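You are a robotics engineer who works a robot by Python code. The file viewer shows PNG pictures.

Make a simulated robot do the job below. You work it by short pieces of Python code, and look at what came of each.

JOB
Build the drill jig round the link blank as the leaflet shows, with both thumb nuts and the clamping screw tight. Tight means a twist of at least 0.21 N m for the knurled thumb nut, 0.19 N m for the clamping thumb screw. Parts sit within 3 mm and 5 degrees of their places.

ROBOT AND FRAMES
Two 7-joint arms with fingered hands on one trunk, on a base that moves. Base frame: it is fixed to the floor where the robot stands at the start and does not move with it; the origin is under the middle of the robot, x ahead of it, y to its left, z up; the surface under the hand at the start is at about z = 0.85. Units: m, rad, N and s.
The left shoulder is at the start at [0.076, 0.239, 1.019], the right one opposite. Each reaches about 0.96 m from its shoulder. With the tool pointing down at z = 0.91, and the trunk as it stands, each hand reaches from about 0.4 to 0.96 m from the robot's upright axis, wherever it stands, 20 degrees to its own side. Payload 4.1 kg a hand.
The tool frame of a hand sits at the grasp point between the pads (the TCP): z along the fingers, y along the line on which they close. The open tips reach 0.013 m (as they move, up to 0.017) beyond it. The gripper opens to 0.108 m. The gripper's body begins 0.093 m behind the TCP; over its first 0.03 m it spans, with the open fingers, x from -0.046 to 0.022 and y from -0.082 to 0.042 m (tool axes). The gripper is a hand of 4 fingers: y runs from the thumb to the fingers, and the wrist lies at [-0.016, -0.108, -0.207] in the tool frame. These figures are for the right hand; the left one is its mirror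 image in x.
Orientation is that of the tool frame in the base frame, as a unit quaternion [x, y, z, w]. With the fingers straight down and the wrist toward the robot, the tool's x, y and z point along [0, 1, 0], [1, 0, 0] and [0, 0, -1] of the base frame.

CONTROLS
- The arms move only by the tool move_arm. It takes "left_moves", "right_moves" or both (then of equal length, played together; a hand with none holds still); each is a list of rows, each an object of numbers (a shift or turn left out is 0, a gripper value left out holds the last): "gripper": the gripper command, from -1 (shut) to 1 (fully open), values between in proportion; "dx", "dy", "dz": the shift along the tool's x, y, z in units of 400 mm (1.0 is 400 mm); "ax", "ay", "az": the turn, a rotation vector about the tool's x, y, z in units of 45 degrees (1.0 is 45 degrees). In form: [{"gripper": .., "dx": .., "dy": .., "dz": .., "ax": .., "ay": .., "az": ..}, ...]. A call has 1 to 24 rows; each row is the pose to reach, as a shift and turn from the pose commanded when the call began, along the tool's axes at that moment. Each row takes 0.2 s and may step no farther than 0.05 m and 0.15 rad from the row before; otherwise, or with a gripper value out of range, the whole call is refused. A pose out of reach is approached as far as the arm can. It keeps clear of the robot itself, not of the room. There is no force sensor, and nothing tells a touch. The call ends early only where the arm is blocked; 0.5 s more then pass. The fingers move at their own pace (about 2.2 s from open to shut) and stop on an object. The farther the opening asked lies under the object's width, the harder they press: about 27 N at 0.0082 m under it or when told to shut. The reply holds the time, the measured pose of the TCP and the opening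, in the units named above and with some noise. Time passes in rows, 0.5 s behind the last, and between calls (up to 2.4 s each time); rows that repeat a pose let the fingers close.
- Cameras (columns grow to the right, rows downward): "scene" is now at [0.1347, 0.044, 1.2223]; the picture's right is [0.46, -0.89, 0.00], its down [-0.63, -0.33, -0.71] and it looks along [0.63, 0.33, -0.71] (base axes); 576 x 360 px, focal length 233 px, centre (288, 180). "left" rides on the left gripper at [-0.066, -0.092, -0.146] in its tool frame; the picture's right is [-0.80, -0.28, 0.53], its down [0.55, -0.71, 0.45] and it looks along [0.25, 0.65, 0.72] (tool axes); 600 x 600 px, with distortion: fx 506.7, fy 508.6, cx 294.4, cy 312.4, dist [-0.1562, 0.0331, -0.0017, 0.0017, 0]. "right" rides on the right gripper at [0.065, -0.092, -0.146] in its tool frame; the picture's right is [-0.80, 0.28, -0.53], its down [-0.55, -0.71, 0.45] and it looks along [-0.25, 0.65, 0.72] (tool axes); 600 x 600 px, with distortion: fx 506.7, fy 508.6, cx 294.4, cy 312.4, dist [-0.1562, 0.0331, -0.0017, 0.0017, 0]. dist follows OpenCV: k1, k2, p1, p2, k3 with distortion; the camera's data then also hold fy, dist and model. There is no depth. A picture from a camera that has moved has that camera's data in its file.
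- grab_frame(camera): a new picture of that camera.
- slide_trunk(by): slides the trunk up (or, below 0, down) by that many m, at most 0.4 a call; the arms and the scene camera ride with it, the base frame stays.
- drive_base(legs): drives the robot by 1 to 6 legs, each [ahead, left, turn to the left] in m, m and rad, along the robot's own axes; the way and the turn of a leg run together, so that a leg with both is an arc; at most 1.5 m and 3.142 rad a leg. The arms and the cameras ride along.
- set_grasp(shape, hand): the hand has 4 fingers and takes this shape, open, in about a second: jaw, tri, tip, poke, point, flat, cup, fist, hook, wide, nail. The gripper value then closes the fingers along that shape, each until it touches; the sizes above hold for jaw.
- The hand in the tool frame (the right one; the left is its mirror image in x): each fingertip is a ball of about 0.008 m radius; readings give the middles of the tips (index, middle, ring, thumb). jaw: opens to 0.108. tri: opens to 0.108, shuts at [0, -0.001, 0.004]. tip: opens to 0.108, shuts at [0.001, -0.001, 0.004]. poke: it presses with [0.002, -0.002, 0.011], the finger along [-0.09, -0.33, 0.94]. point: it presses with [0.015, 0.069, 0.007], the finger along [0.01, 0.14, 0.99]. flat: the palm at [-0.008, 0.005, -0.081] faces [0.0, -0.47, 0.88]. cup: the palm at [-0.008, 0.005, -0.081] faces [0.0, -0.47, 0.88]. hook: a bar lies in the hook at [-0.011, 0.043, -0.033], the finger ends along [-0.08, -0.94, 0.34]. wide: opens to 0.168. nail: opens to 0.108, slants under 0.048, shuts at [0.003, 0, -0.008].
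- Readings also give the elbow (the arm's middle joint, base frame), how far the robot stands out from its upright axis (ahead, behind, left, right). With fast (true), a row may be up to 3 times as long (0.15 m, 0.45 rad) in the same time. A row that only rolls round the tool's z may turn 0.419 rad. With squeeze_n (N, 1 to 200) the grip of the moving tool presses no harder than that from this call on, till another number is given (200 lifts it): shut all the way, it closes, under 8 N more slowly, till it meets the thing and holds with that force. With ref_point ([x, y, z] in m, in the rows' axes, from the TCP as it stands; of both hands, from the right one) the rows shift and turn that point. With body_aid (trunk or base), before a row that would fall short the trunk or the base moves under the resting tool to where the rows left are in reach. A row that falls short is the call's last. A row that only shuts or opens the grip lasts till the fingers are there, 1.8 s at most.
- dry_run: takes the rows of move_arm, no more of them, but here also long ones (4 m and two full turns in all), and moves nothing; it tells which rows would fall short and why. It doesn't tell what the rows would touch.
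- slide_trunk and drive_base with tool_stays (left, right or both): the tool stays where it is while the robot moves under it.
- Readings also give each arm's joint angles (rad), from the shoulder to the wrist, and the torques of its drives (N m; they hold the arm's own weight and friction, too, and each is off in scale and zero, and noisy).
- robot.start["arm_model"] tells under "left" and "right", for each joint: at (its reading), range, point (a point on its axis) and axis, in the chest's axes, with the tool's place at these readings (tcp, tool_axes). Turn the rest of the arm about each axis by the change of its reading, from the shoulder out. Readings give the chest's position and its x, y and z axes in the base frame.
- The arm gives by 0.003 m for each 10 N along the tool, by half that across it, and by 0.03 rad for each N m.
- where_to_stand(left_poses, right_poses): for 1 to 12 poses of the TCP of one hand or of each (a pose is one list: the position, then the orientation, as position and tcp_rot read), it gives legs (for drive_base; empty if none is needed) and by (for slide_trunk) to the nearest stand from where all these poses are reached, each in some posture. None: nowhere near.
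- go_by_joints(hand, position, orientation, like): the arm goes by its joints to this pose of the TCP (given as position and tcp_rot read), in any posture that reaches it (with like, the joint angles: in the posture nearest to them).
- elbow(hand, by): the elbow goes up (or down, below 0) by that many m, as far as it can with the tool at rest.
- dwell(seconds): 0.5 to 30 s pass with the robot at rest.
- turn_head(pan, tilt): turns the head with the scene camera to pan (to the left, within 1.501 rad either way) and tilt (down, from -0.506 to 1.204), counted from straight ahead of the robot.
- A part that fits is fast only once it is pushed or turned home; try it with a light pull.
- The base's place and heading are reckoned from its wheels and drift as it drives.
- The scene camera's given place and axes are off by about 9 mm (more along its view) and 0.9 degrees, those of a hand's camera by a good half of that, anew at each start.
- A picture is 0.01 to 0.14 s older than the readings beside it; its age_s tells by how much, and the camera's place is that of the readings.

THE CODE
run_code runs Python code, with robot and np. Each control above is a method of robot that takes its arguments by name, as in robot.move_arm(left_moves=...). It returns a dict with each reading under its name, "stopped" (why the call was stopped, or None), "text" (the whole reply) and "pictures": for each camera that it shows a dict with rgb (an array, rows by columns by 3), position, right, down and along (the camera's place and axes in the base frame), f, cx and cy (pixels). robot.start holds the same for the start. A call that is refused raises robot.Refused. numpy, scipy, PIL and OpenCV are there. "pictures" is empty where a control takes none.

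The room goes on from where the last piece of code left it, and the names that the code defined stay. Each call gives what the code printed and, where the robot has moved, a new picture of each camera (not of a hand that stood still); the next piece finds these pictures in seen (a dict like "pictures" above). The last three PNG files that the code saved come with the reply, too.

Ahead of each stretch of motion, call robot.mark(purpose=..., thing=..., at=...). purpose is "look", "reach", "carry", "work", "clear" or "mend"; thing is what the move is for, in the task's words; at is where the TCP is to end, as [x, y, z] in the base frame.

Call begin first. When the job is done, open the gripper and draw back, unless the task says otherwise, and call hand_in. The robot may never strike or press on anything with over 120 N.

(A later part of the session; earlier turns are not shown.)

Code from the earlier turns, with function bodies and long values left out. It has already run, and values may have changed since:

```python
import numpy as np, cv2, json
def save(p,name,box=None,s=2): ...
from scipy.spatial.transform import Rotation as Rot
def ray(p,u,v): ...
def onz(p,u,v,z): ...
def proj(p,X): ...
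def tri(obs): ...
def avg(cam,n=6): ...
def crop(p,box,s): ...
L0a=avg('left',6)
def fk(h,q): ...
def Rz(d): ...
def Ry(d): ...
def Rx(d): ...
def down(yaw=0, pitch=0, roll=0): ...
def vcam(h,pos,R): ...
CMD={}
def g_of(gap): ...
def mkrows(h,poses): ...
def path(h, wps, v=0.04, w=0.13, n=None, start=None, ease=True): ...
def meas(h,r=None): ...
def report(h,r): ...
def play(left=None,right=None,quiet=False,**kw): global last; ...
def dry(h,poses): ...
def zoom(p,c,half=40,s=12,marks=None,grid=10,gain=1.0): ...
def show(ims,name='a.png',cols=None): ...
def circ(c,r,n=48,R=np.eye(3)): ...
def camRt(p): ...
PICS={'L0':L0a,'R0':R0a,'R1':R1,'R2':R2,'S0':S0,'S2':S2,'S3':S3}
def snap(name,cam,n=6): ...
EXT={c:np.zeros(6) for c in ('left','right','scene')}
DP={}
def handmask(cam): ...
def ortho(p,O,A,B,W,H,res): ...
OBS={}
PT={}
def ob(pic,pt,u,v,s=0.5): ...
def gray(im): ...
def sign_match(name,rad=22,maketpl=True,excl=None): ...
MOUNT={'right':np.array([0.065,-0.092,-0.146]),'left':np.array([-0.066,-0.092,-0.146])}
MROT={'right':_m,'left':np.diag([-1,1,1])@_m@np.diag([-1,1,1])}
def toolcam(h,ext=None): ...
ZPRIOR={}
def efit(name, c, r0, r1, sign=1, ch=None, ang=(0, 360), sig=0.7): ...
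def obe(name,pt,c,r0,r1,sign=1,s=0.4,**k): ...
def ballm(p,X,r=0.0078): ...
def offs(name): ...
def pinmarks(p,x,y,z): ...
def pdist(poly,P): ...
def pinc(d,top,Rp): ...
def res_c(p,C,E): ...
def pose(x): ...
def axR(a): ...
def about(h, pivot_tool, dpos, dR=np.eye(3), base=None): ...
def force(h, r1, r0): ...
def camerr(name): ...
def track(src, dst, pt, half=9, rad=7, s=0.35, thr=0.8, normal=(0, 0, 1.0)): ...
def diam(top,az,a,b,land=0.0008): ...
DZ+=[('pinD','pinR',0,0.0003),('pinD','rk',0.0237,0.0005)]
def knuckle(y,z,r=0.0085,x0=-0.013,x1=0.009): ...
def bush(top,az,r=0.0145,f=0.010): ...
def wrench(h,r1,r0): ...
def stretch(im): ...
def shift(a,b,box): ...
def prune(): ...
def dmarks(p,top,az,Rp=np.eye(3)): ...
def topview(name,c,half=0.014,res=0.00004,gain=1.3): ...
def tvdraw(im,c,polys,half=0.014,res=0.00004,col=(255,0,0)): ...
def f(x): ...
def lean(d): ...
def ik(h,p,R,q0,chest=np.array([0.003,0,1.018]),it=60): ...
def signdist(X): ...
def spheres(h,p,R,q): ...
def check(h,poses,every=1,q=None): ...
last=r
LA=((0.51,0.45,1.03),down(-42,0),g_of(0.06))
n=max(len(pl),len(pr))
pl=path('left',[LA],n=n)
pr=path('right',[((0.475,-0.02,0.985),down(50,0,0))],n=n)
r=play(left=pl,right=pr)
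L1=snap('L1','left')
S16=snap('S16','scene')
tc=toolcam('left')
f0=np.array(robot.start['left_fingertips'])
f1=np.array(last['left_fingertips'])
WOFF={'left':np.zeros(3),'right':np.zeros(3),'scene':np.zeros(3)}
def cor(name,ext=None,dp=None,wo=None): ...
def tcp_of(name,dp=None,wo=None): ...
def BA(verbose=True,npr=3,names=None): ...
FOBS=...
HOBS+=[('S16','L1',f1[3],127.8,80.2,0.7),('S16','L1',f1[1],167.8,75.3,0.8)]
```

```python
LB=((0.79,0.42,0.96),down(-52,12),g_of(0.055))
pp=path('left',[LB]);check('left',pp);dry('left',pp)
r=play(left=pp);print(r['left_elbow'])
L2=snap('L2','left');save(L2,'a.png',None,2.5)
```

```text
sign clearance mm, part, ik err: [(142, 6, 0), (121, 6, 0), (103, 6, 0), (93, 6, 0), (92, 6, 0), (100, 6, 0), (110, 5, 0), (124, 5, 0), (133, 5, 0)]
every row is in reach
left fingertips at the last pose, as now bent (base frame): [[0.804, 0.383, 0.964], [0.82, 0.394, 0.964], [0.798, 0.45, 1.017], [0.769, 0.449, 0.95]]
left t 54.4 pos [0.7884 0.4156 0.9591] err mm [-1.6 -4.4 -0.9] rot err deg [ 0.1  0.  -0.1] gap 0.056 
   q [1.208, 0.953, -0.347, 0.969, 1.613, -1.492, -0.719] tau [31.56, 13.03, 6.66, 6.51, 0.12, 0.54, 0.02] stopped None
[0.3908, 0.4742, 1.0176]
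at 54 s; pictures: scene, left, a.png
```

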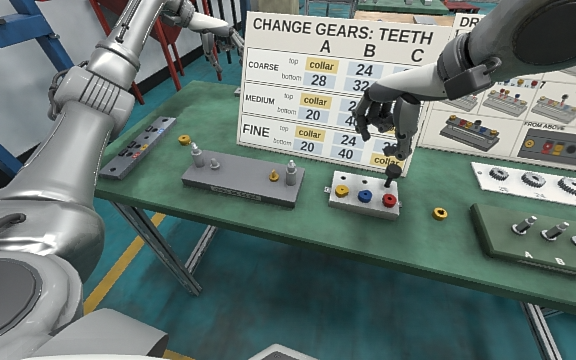

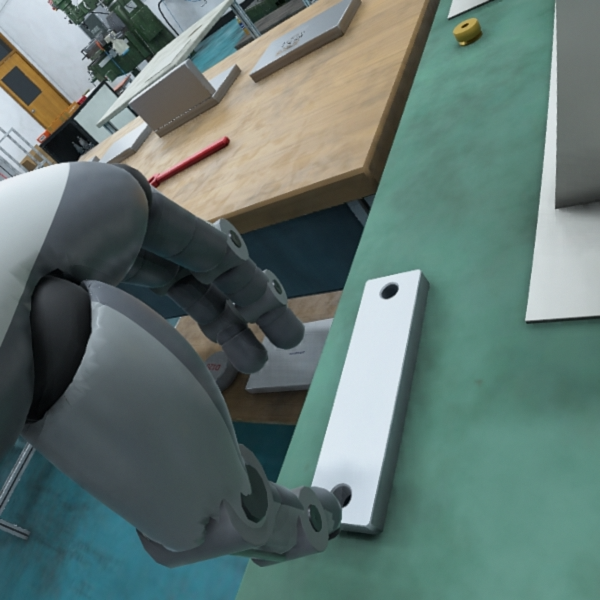

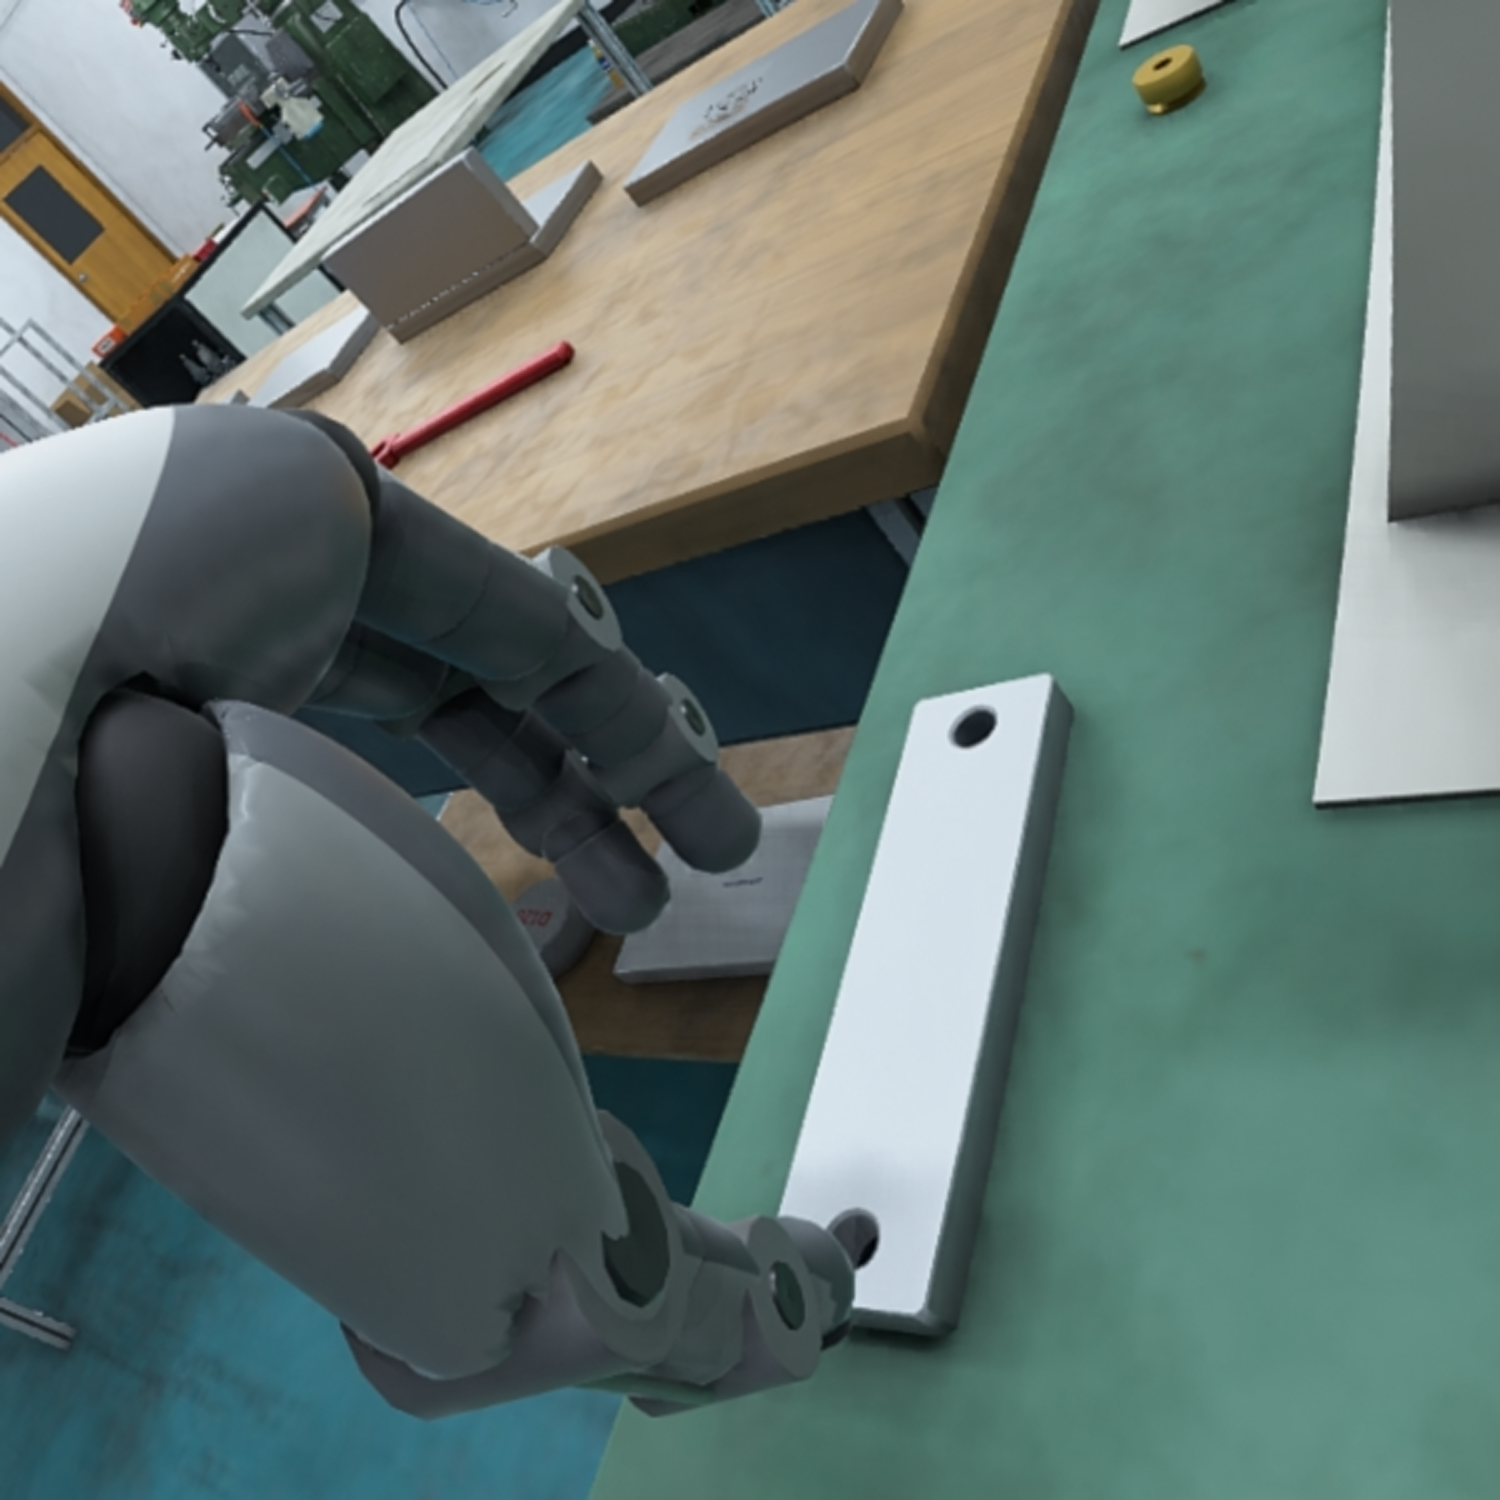

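```python
obe('L2','blB',(389.3,290.7),5,14,s=0.5);ob('L2','foot',525.3,320.3,0.6)
BA(names=['blA','blB','foot']);print(camerr('L2'))
p=cor('L2');print('nut2',onz(p,464.7,25,PT['nut1'][2]),'leaflet foot',onz(p,447.5,18.3,0.85),onz(p,490,0,0.85),'strut',onz(p,555.5,208,0.85),'edge',onz(p,440,0,0.848),onz(p,237,598,0.848))
show([zoom(L2,(400,290),45,9,gain=1.2),zoom(L2,(355,510),45,9,gain=1.2),zoom(L2,(467,28),27,15,gain=1.2),zoom(L0a,(425,150),81,5,grid=20)],cols=2)
```

```text
L2 blB [389.39 290.95] [11.9 19.5 52. ]
R27 12 rms 0.07 dp [-1.6  0.9  0.1  0.1  0.4  0.4] []
S16 17 rms 0.03 dp [ 0.   0.1 -0.   0.  -0.   0. ] []
L2 2 rms 0.39 dp [ 0.4  0.2  0.3  0.1 -0.  -0.2] []
blA [0.8262 0.4158 0.8599] [1.7 0.6 1.1]
blB [0.8389 0.2806 0.8607] [1.4 0.6 0.9]
foot [0.7514 0.3025 0.8489] [1.2 0.7 1.1]
[-1.5 -7.3 -5.1]
nut2 [ 0.8482 -0.071   0.8632] leaflet foot [ 0.8887 -0.1448  0.85  ] [ 0.8352 -0.1454  0.85  ] strut [0.7423 0.2195 0.85  ] edge [ 0.9157 -0.2235  0.848 ] [0.8791 0.4826 0.848 ]
at 54 s; pictures: a.png
```

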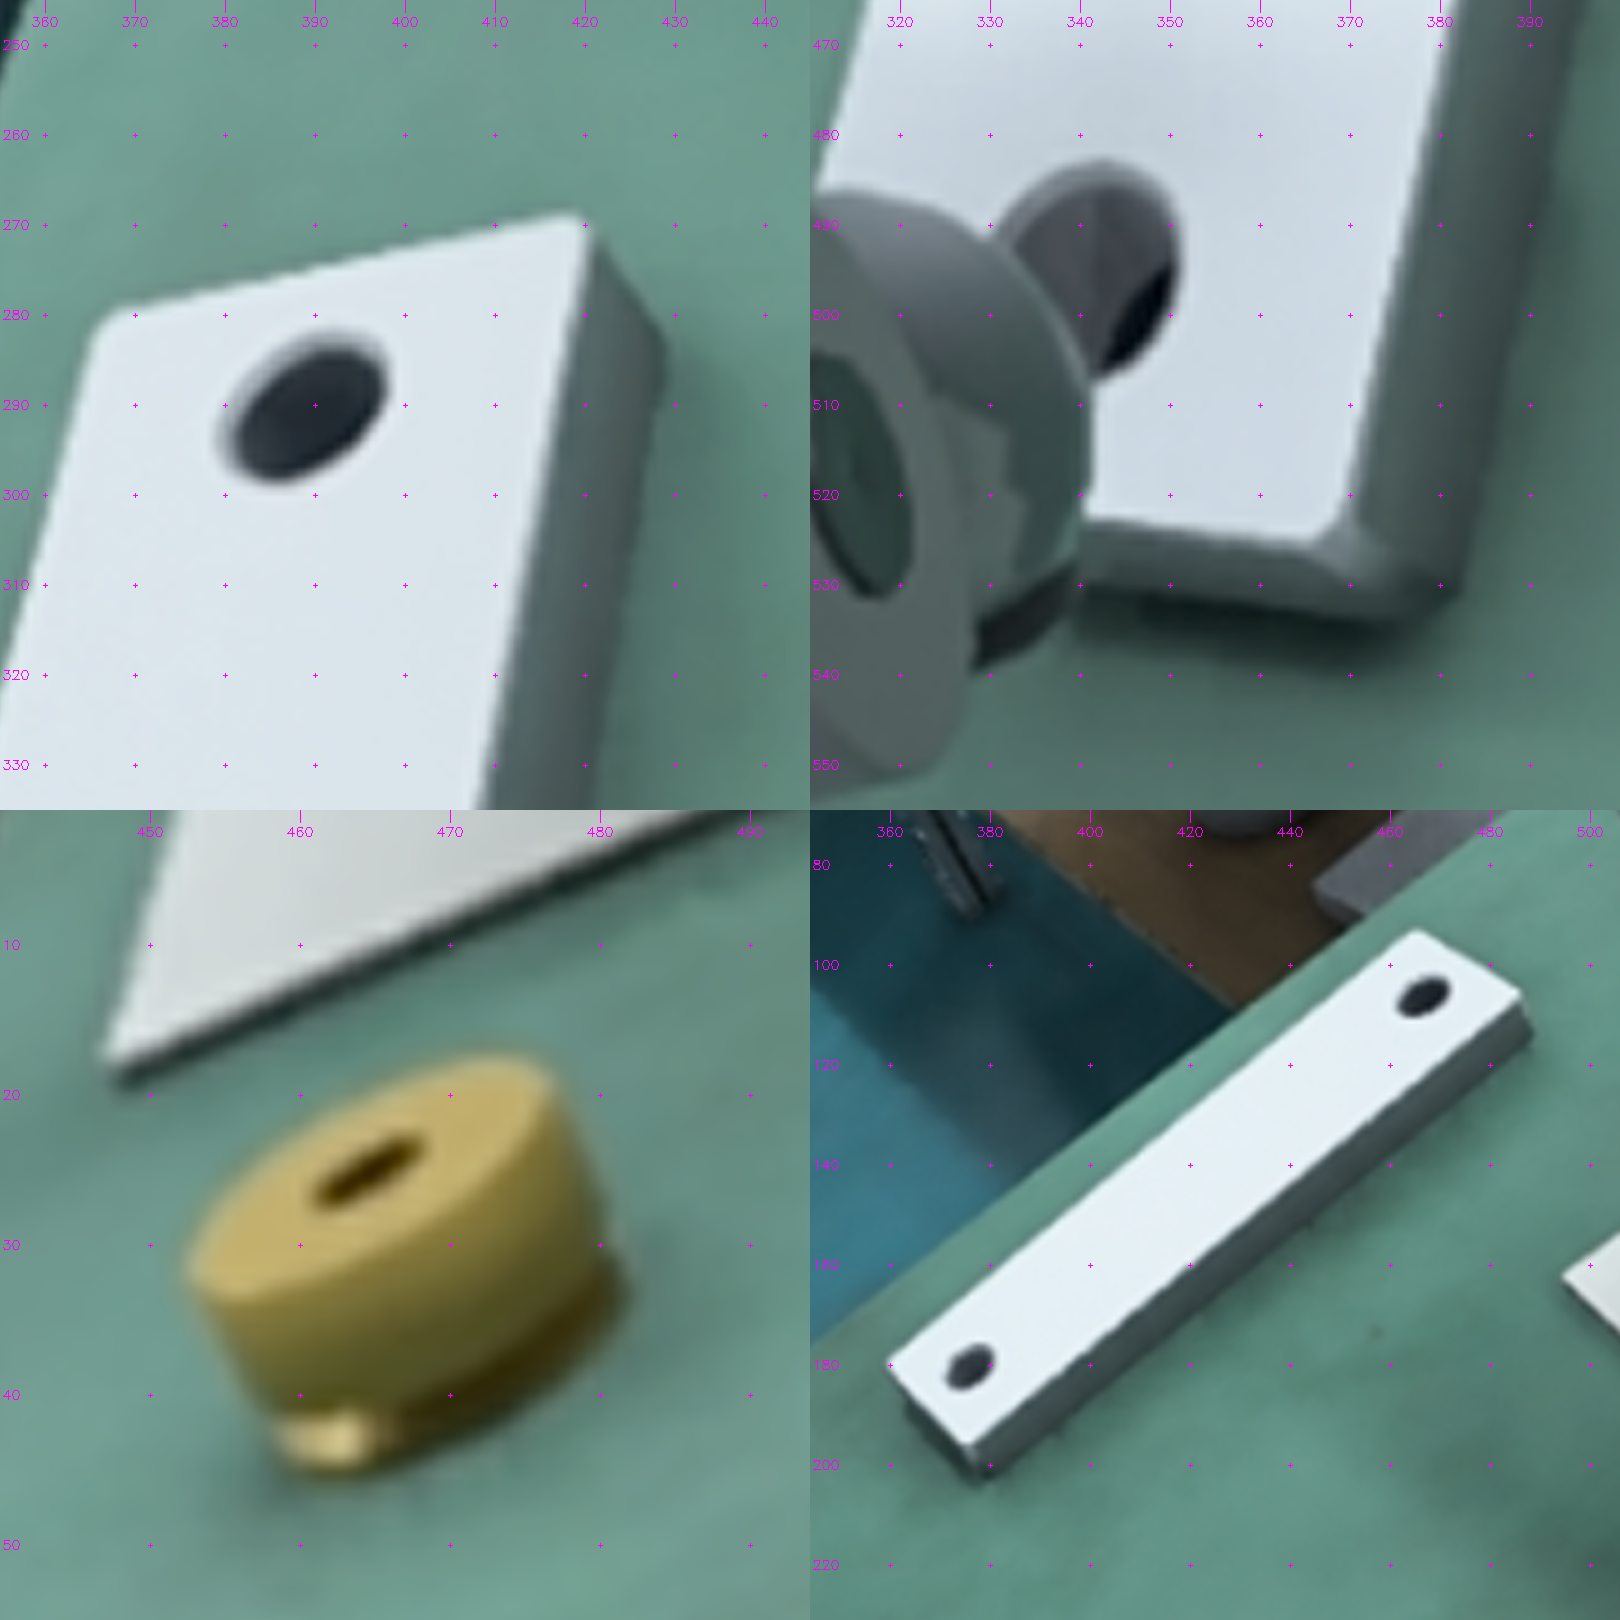

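```python
PT['nut2']=onz(p,464.7,25,PT['nut1'][2])
ob('L2','blB',388.6,290.2,0.4);ob('L2','blA',340.3,495.3,0.7);DZ.append(('blA','blB',0,0.0003));BA(names=['blA','blB','foot'],npr=1)
p=cor('L2');zb=PT['blB'][2];cb=(PT['blA']+PT['blB'])/2;e=PT['blA']-PT['blB'];Lb=np.linalg.norm(e);e/=Lb;hb=np.degrees(np.arctan2(-e[0],e[1]));nb=np.array([e[1],-e[0],0]);print('centre',cb,'len',Lb,'heading',hb)
for uv in ((365.3,279.7),(420.8,268.3),(368.8,525.8)):
    X=onz(p,*uv,zb)-cb;print(np.round([X@nb*1e3,X@e*1e3],1))
for dz in (0.010,0.012,0.014): X=onz(p,429.3,284.5,zb-dz)-cb;Y=onz(p,382,531,zb-dz)-cb;print(dz,np.round([X@nb*1e3,X@e*1e3,Y@nb*1e3,Y@e*1e3],1))
for yaw,pitch,roll,sh in ((hb,0,0,0),(hb,-8,0,0),(hb,0,-8,0),(hb-5,-5,-6,0.005)):
    Rg=down(yaw,pitch,roll);g=cb+e*sh;g[2]=0.862
    print(yaw,pitch,roll,Rg[:,2]);pp=path('left',[(g+[-0.005,0.05,0.075],down(yaw-12,pitch,roll)),(g+[0,0.005,0.035],Rg),(g,)],v=0.03);q=check('left',pp);print(q,fk('left',q)[2][3]);dry('left',pp)
```

```text
L2 3 rms 0.18 dp [ 0.   0.3  0.3  0.1  0.1 -0.2] []
blA [0.8253 0.4156 0.8605] [1.3 0.6 0.9]
blB [0.8394 0.2805 0.8606] [1.3 0.6 0.9]
foot [0.7514 0.3026 0.8488] [1.1 0.7 1.1]
centre [0.8323 0.3481 0.8605] len 0.13585193756227382 heading 5.957019846282598
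[ 21.1 -81.9]
[-21.1 -81.1]
[-20.7  81.9]
0.01 [-23.3 -75.1 -22.5  81.2]
0.012 [-22.1 -77.  -21.3  80.7]
0.014 [-21.  -78.9 -20.2  80.2]
5.957019846282598 0 0 [ 0.  0. -1.]
sign clearance mm, part, ik err: [(135, 5, 0), (121, 0, 0), (101, 0, 0), (80, 0, 0), (59, 0, 0), (40, 0, 0), (26, 0, 0), (21, 0, 0), (0, 2, 0), (-3, 2, 0), (0, 2, 0)]
[ 1.1174  0.8127 -0.6856  1.2685  0.8551 -1.3395  0.6273] [ 0.4057  0.4345 -0.0581]
every row is in reach
left fingertips at the last pose, as now bent (base frame): [[0.867, 0.341, 0.858], [0.865, 0.36, 0.858], [0.821, 0.372, 0.922], [0.795, 0.345, 0.859]]
5.957019846282598 -8 0 [-0.1384 -0.0144 -0.9903]
sign clearance mm, part, ik err: [(135, 5, 0), (123, 0, 0), (104, 0, 0), (85, 0, 0), (66, 0, 0), (49, 0, 0), (36, 0, 0), (32, 0, 0), (35, 0, 0), (14, 2, 0), (11, 2, 0), (13, 10, 0)]
[ 1.2164  0.7628 -0.7189  1.0838  0.9603 -1.4189  0.5314] [ 0.4253  0.4081 -0.0342]
every row is in reach
left fingertips at the last pose, as now bent (base frame): [[0.866, 0.341, 0.853], [0.864, 0.359, 0.853], [0.83, 0.373, 0.923], [0.795, 0.345, 0.864]]
5.957019846282598 0 -8 [ 0.0144 -0.1384 -0.9903]
sign clearance mm, part, ik err: [(136, 5, 0), (125, 0, 0), (108, 0, 0), (90, 0, 0), (72, 0, 0), (56, 0, 0), (43, 0, 0), (28, 0, 0), (27, 2, 0), (23, 2, 0), (25, 2, 0)]
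[ 1.0882  0.8344 -0.6296  1.2644  0.952  -1.2821  0.6312] [ 0.398   0.4447 -0.0621]
every row is in reach
left fingertips at the last pose, as now bent (base frame): [[0.867, 0.34, 0.86], [0.865, 0.359, 0.857], [0.821, 0.38, 0.918], [0.795, 0.345, 0.859]]
0.9570198462825976 -5 -6 [-0.0849 -0.106  -0.9907]
sign clearance mm, part, ik err: [(136, 5, 0), (124, 0, 0), (107, 0, 0), (90, 0, 0), (74, 0, 0), (59, 0, 0), (49, 0, 0), (35, 0, 0), (38, 2, 0), (35, 2, 0), (38, 2, 0)]
[ 1.1619  0.8063 -0.6492  1.1282  1.0439 -1.3388  0.459 ] [ 0.4123  0.4285 -0.0436]
every row is in reach
left fingertips at the last pose, as now bent (base frame): [[0.865, 0.342, 0.856], [0.865, 0.361, 0.854], [0.828, 0.384, 0.92], [0.794, 0.353, 0.862]]
at 54 s; pictures: scene
```

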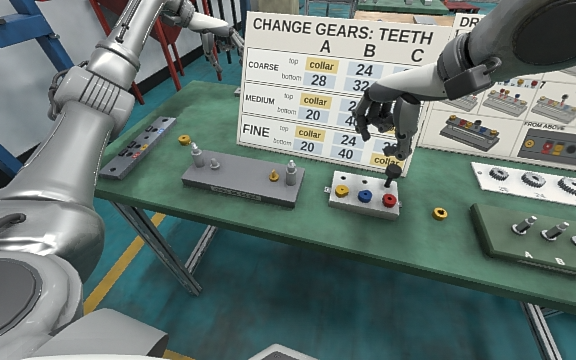

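```python
Rg=down(hb-2.5,-1,-8);g=cb.copy();g[2]=0.847+0.0135;oL=np.array([0.0015,0.005,0.005])
pp=path('left',[(g+oL+[-0.005,0.05,0.08],down(hb-14,0,-7)),(g+oL+[0,0.003,0.035],Rg,g_of(0.064))],v=0.03);check('left',pp)
r0=last;r=play(left=pp);print(r['left_elbow'],r['left_fingertips'])
L3=snap('L3','left');S17=snap('S17','scene')
print([(k,track('L2','L3',k,half=12,rad=10)) for k in ('blB','foot')])
save(L3,'a.png',None,2.5)
```

```text
sign clearance mm, part, ik err: [(136, 5, 0), (125, 0, 0), (109, 0, 0), (92, 0, 0), (75, 0, 0), (59, 0, 0), (46, 0, 0), (34, 0, 0), (30, 0, 0), (33, 2, 0)]
left t 56.8 pos [0.833  0.3542 0.9012] err mm [-0.8 -1.9  0.7] rot err deg [0.2 0.2 0.2] gap 0.0631 
   q [1.159, 0.855, -0.613, 1.237, 1.019, -1.349, 0.56] tau [32.87, 10.84, 7.77, 5.48, -0.93, 0.57, 0.02] stopped None
[0.4044, 0.446, 0.9826] [[-0.0089, 0.039, 0.0043], [0.0094, 0.039, 0.0039], [0.0268, -0.007, -0.0604], [0.0033, -0.0387, 0.003]]
[('blB', (array([4. , 0.5]), 0.92)), ('foot', None)]
at 57 s; pictures: scene, left, a.png
```

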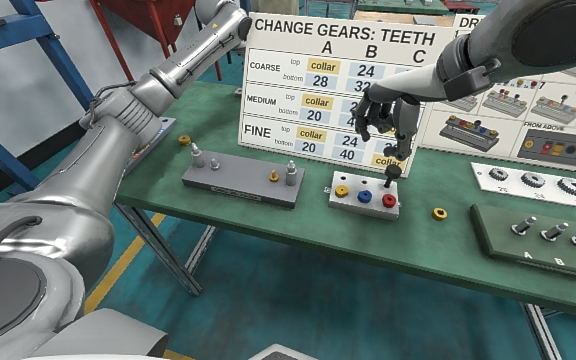

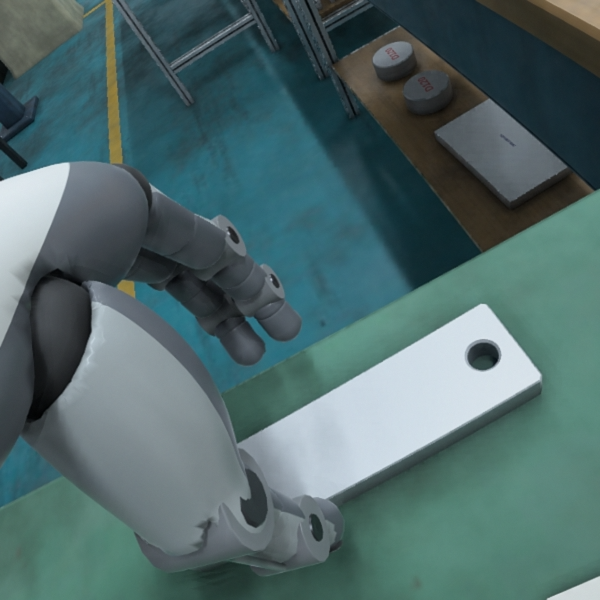

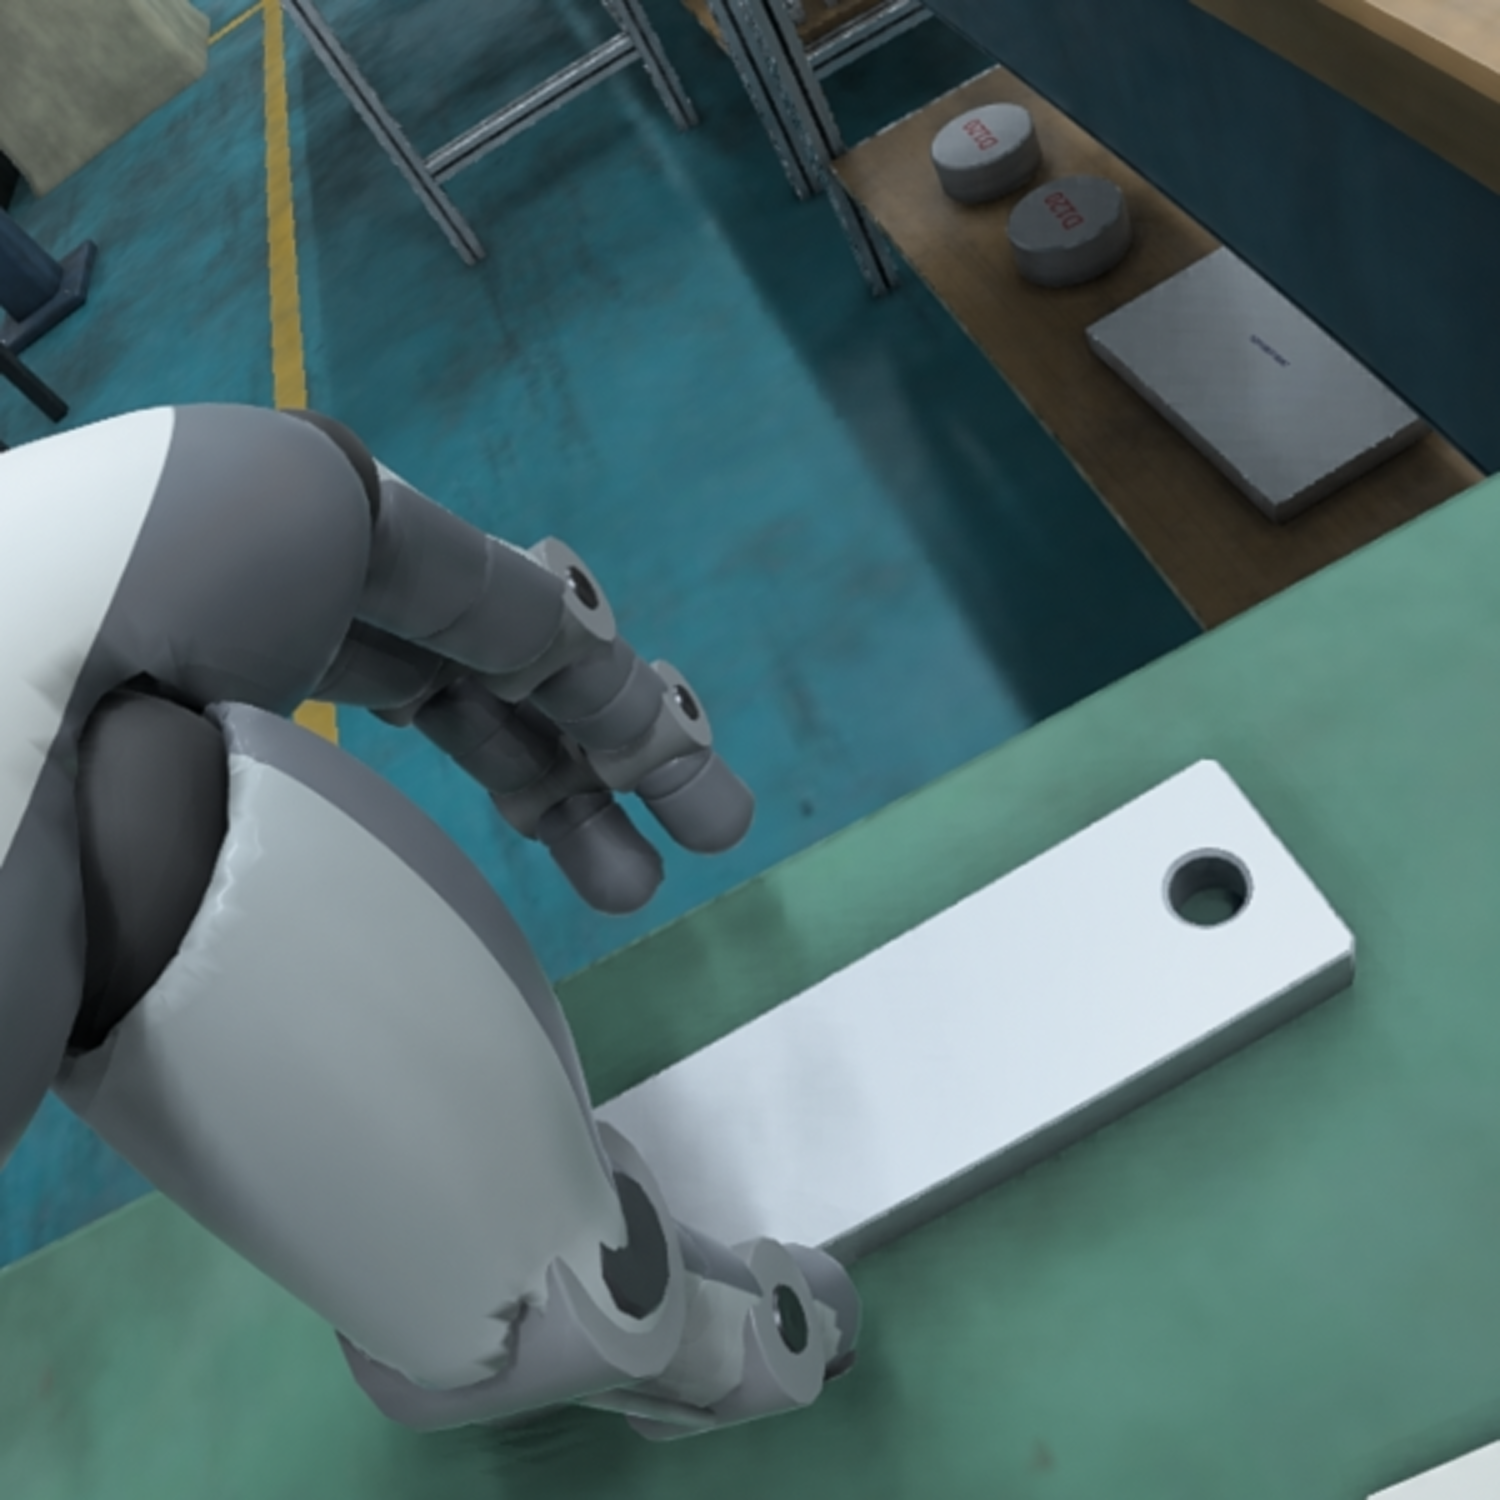

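```python
obe('L3','blB',(483,354.7),13,22,s=0.5);ob('L3','blB',482.7,354.6,0.4);ob('L3','foot',546.5,599,1.0)
for k,a,b in (('blC1',(365.3,279.7),(483.7,302)),('blC2',(420.8,268.3),(543,377.5))): ob('L2',k,*a,0.7);ob('L3',k,*b,0.7);DZ.append((k,'blB',0,0.0003))
BA(names=['blA','blB','foot','blC1','blC2']);print(camerr('L3'))
cb=(PT['blA']+PT['blB'])/2;zt=cb[2]-0.0135
ft=np.array(last['left_fingertips']);low=[(Rg@x)[2] for x in ft];print(low)
g=cb-Rg@np.array([0.0015,0,0.003]);g[2]=zt+0.0085-min(low)
tgt=g+offs('L3');print(g,tgt,CMD['left'][0])
pp=path('left',[(tgt,)],v=0.011);check('left',pp)
r0=last;r=play(left=pp);print(r['left_fingertips'],force('left',r,r0))
L4=snap('L4','left');print([(k,track('L3','L4',k,half=20,rad=10)) for k in ('blB',)],[(k,track('L3','L4',k,half=12,rad=10)) for k in ('blC1','blC2')]);BA(verbose=False);print(camerr('L4'))
t,R=tcp_of('L4');print([np.round((t+R@x-(PT['blA']+PT['blB'])/2)*1e3,1) for x in np.array(r['left_fingertips'])])
save(L4,'a.png',(180,230,600,600),3)
```

```text
L3 blB [483.62 354.85] [29.3 34.1 60.4]
R7 9 rms 0.69 dp [ 0.1  1.5  1.1 -0.5  0.3 -0.5] [('foot', [0.8, 2.0])]
S16 17 rms 0.03 dp [ 0.   0.   0.1  0.  -0.   0. ] []
L2 5 rms 0.23 dp [-0.1  0.8 -0.3  0.4  0.  -0.1] []
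L3 4 rms 2.31 dp [ 0.9  0.1  0.7 -0.2 -0.3  0.1] [('foot', [-6.5, 0.2])]
blA [0.8248 0.4156 0.8608] [1.2 0.6 0.9]
blB [0.8386 0.2808 0.861 ] [1.1 0.6 0.9]
foot [0.7517 0.3014 0.8477] [0.8 0.6 0.9]
blC1 [0.8604 0.2696 0.861 ] [1.2 0.7 0.9]
blC2 [0.8193 0.2655 0.861 ] [1.  0.6 0.9]
[-1.4 -2.5 -3. ]
[np.float64(-0.003699696061780511), np.float64(-0.005850129010608431), np.float64(0.05619597747743399), np.float64(-0.0027541448931666917)]
[0.8318 0.3471 0.8617] [0.8332 0.3497 0.8648] [0.8338 0.3561 0.9005]
sign clearance mm, part, ik err: [(32, 2, 0), (32, 2, 0), (32, 2, 0), (32, 2, 0)]
left t 57.9 pos [0.8312 0.3492 0.8648] err mm [-2.  -0.5  0. ] rot err deg [0.1 0.1 0. ] gap 0.0629 
   q [1.101, 0.838, -0.616, 1.265, 0.984, -1.306, 0.581] tau [30.91, 11.16, 7.63, 4.97, -0.97, 0.53, 0.11] stopped None
[[-0.0089, 0.039, 0.0043], [0.0094, 0.039, 0.0039], [0.0268, -0.007, -0.0604], [0.0033, -0.0387, 0.003]] [-1.3 -0.4  1.8]
[('blB', (array([-2.,  0.]), 1.0))] [('blC1', (array([-2.2,  0. ]), 1.0)), ('blC2', (array([-2.2,  0. ]), 1.0))]
[-1.6 -2.5 -2.7]
[array([39.4, -8. , -2.7]), array([38.2, 10.1, -4.8]), array([-8.1, 33.4, 57.3]), array([-38.9,  -0.6,  -1.6])]
at 58 s; pictures: scene, left, a.png
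```

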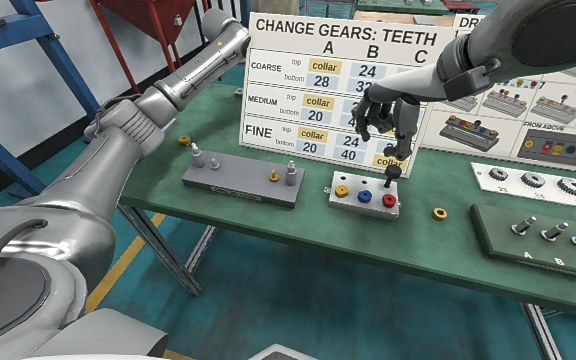

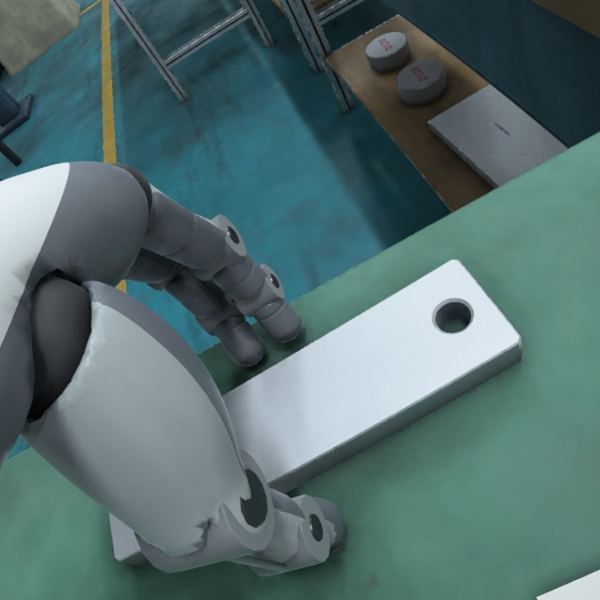

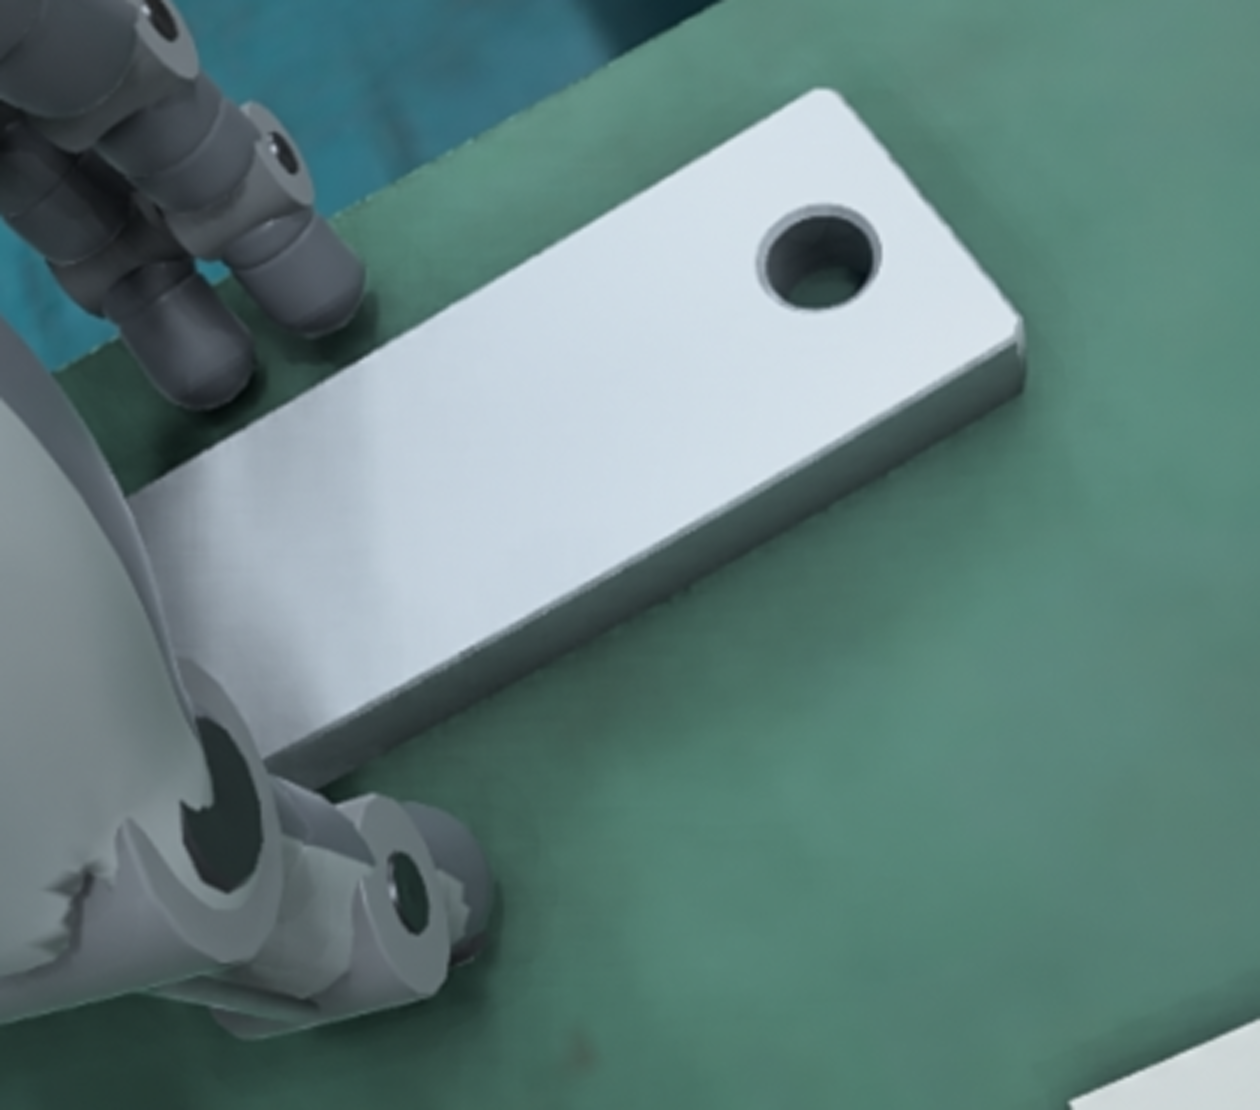

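```python
OBS.pop(('L3','foot'));BA(verbose=False)
xax=CMD['left'][1][:,0];dR=Rot.from_rotvec(-xax*np.radians(1.8)).as_matrix()
p1=about('left',np.zeros(3),[0,0,-0.003],dR);print([(p1[1]@x)[2] for x in ft]);check('left',[p1])
r=play(left=[p1,p1,(p1[0],p1[1],-1.0)],squeeze_n=24);print(r['left_fingertips'],force('left',r,r0))
L5=snap('L5','left');save(L5,'a.png',(180,230,600,600),3)
```

```text
[np.float64(-0.002486703578368866), np.float64(-0.0046371126750999365), np.float64(0.05598181652215674), np.float64(-0.0039582399935500796)]
sign clearance mm, part, ik err: [(30, 2, 0)]
left t 59.5 pos [0.833  0.3477 0.8644] err mm [-0.2 -2.   2.6] rot err deg [ 0.1 -0.2 -0.3] gap 0.0433 
   q [1.073, 0.846, -0.609, 1.302, 0.96, -1.272, 0.597] tau [29.39, 10.62, 6.78, 4.1, -0.4, 0.05, 0.01] stopped None
[[-0.0091, 0.0277, 0.0034], [0.0087, 0.0301, 0.004], [0.0268, -0.007, -0.0604], [0.0023, -0.0291, 0.0033]] [0.  0.2 4.7]
at 60 s; pictures: scene, left, a.png
```

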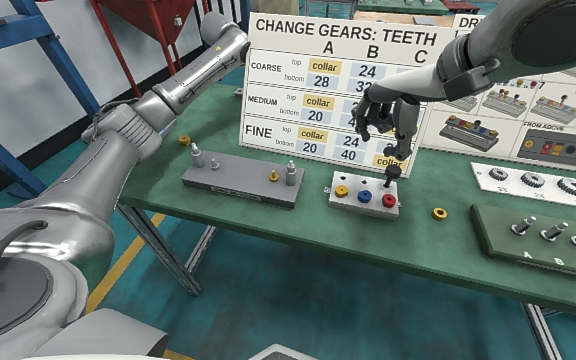

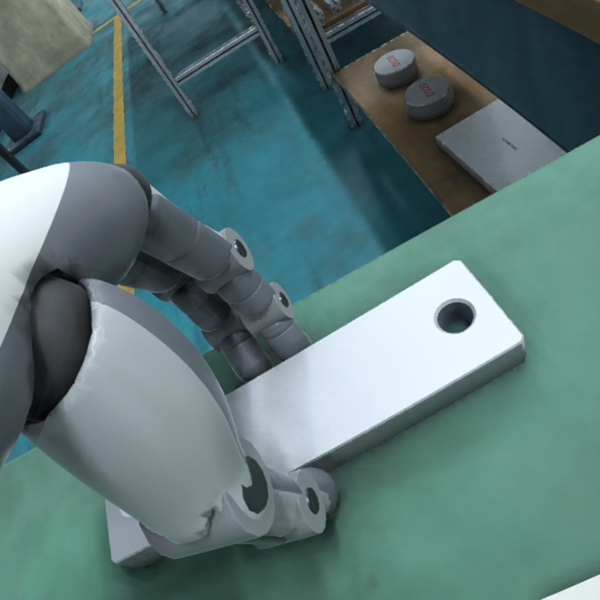

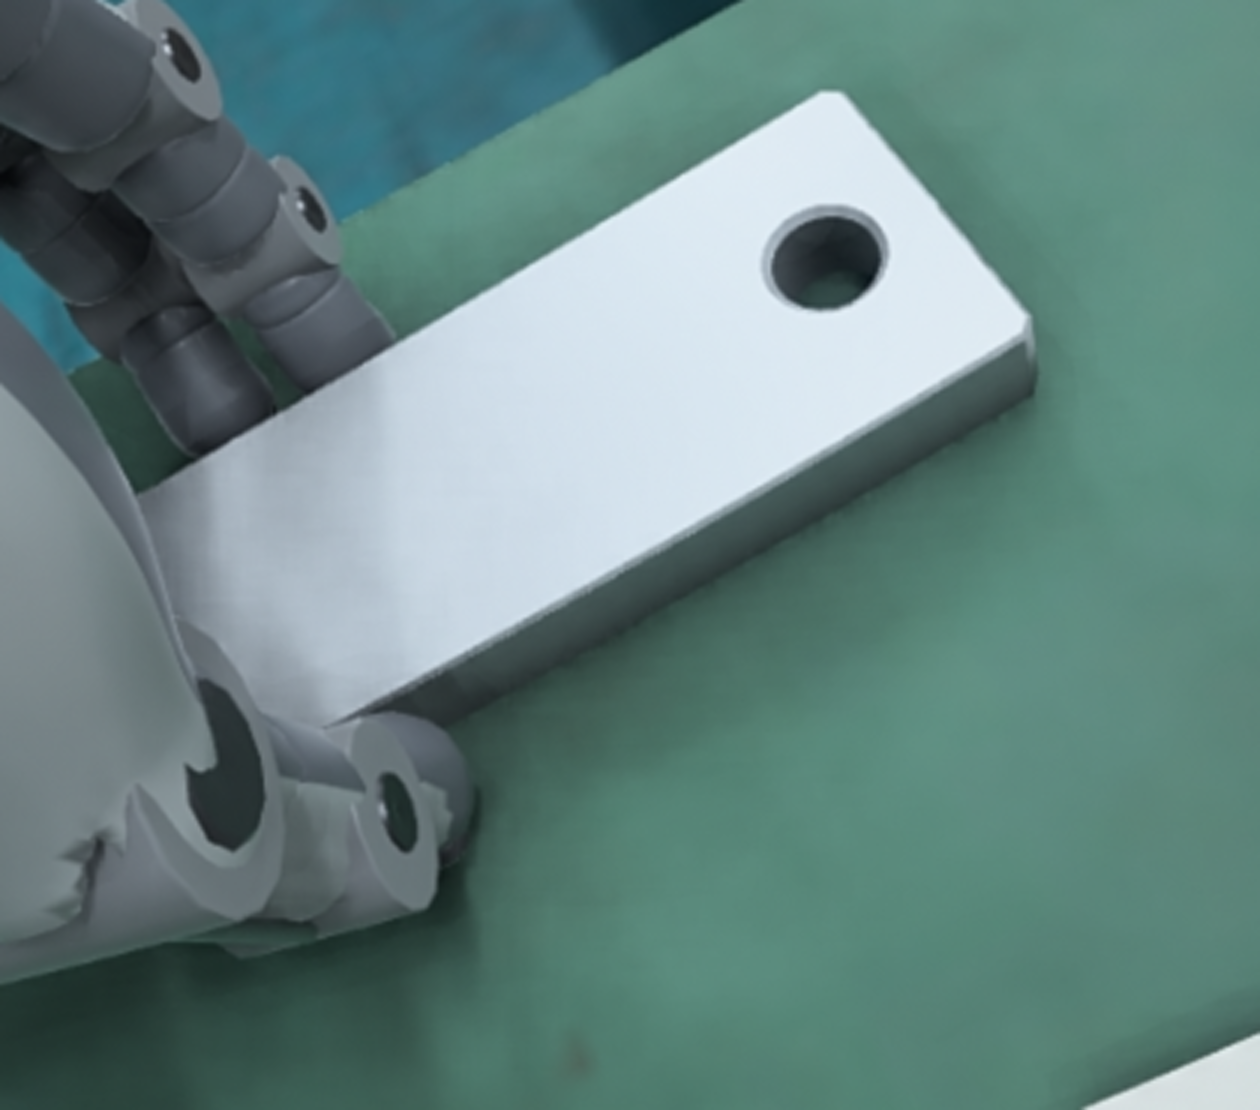

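```python
robot.mark(purpose="carry",thing="link blank",at=[0.449,0.224,0.896])
p,R,g=CMD['left']
pp=[(p+[0,0,d],R,-1.0) for d in (0,0.001,0.002,0.005,0.011,0.018)];check('left',pp)
r=play(left=pp);print(r['left_fingertips'],force('left',r,r0))
L6=snap('L6','left');show([crop(L5,(80,230,560,600),2),crop(L6,(80,230,560,600),2)])
```

```text
sign clearance mm, part, ik err: [(30, 2, 0), (30, 2, 0), (30, 2, 0), (29, 2, 0), (28, 2, 0), (27, 2, 0)]
left t 61.2 pos [0.8314 0.3482 0.8788] err mm [-1.8 -1.5 -1. ] rot err deg [-0.1  0.1 -0.3] gap 0.035 
   q [1.098, 0.852, -0.602, 1.302, 0.972, -1.304, 0.597] tau [34.32, 12.48, 8.35, 4.68, -1.24, 0.82, -0.02] stopped None
[[-0.0085, 0.0261, 0.0035], [0.01, 0.025, 0.0045], [0.0268, -0.0055, -0.0714], [0.0023, -0.0265, 0.0024]] [-1.3 -1.2 -1.1]
at 61 s; pictures: scene, left, a.png
```

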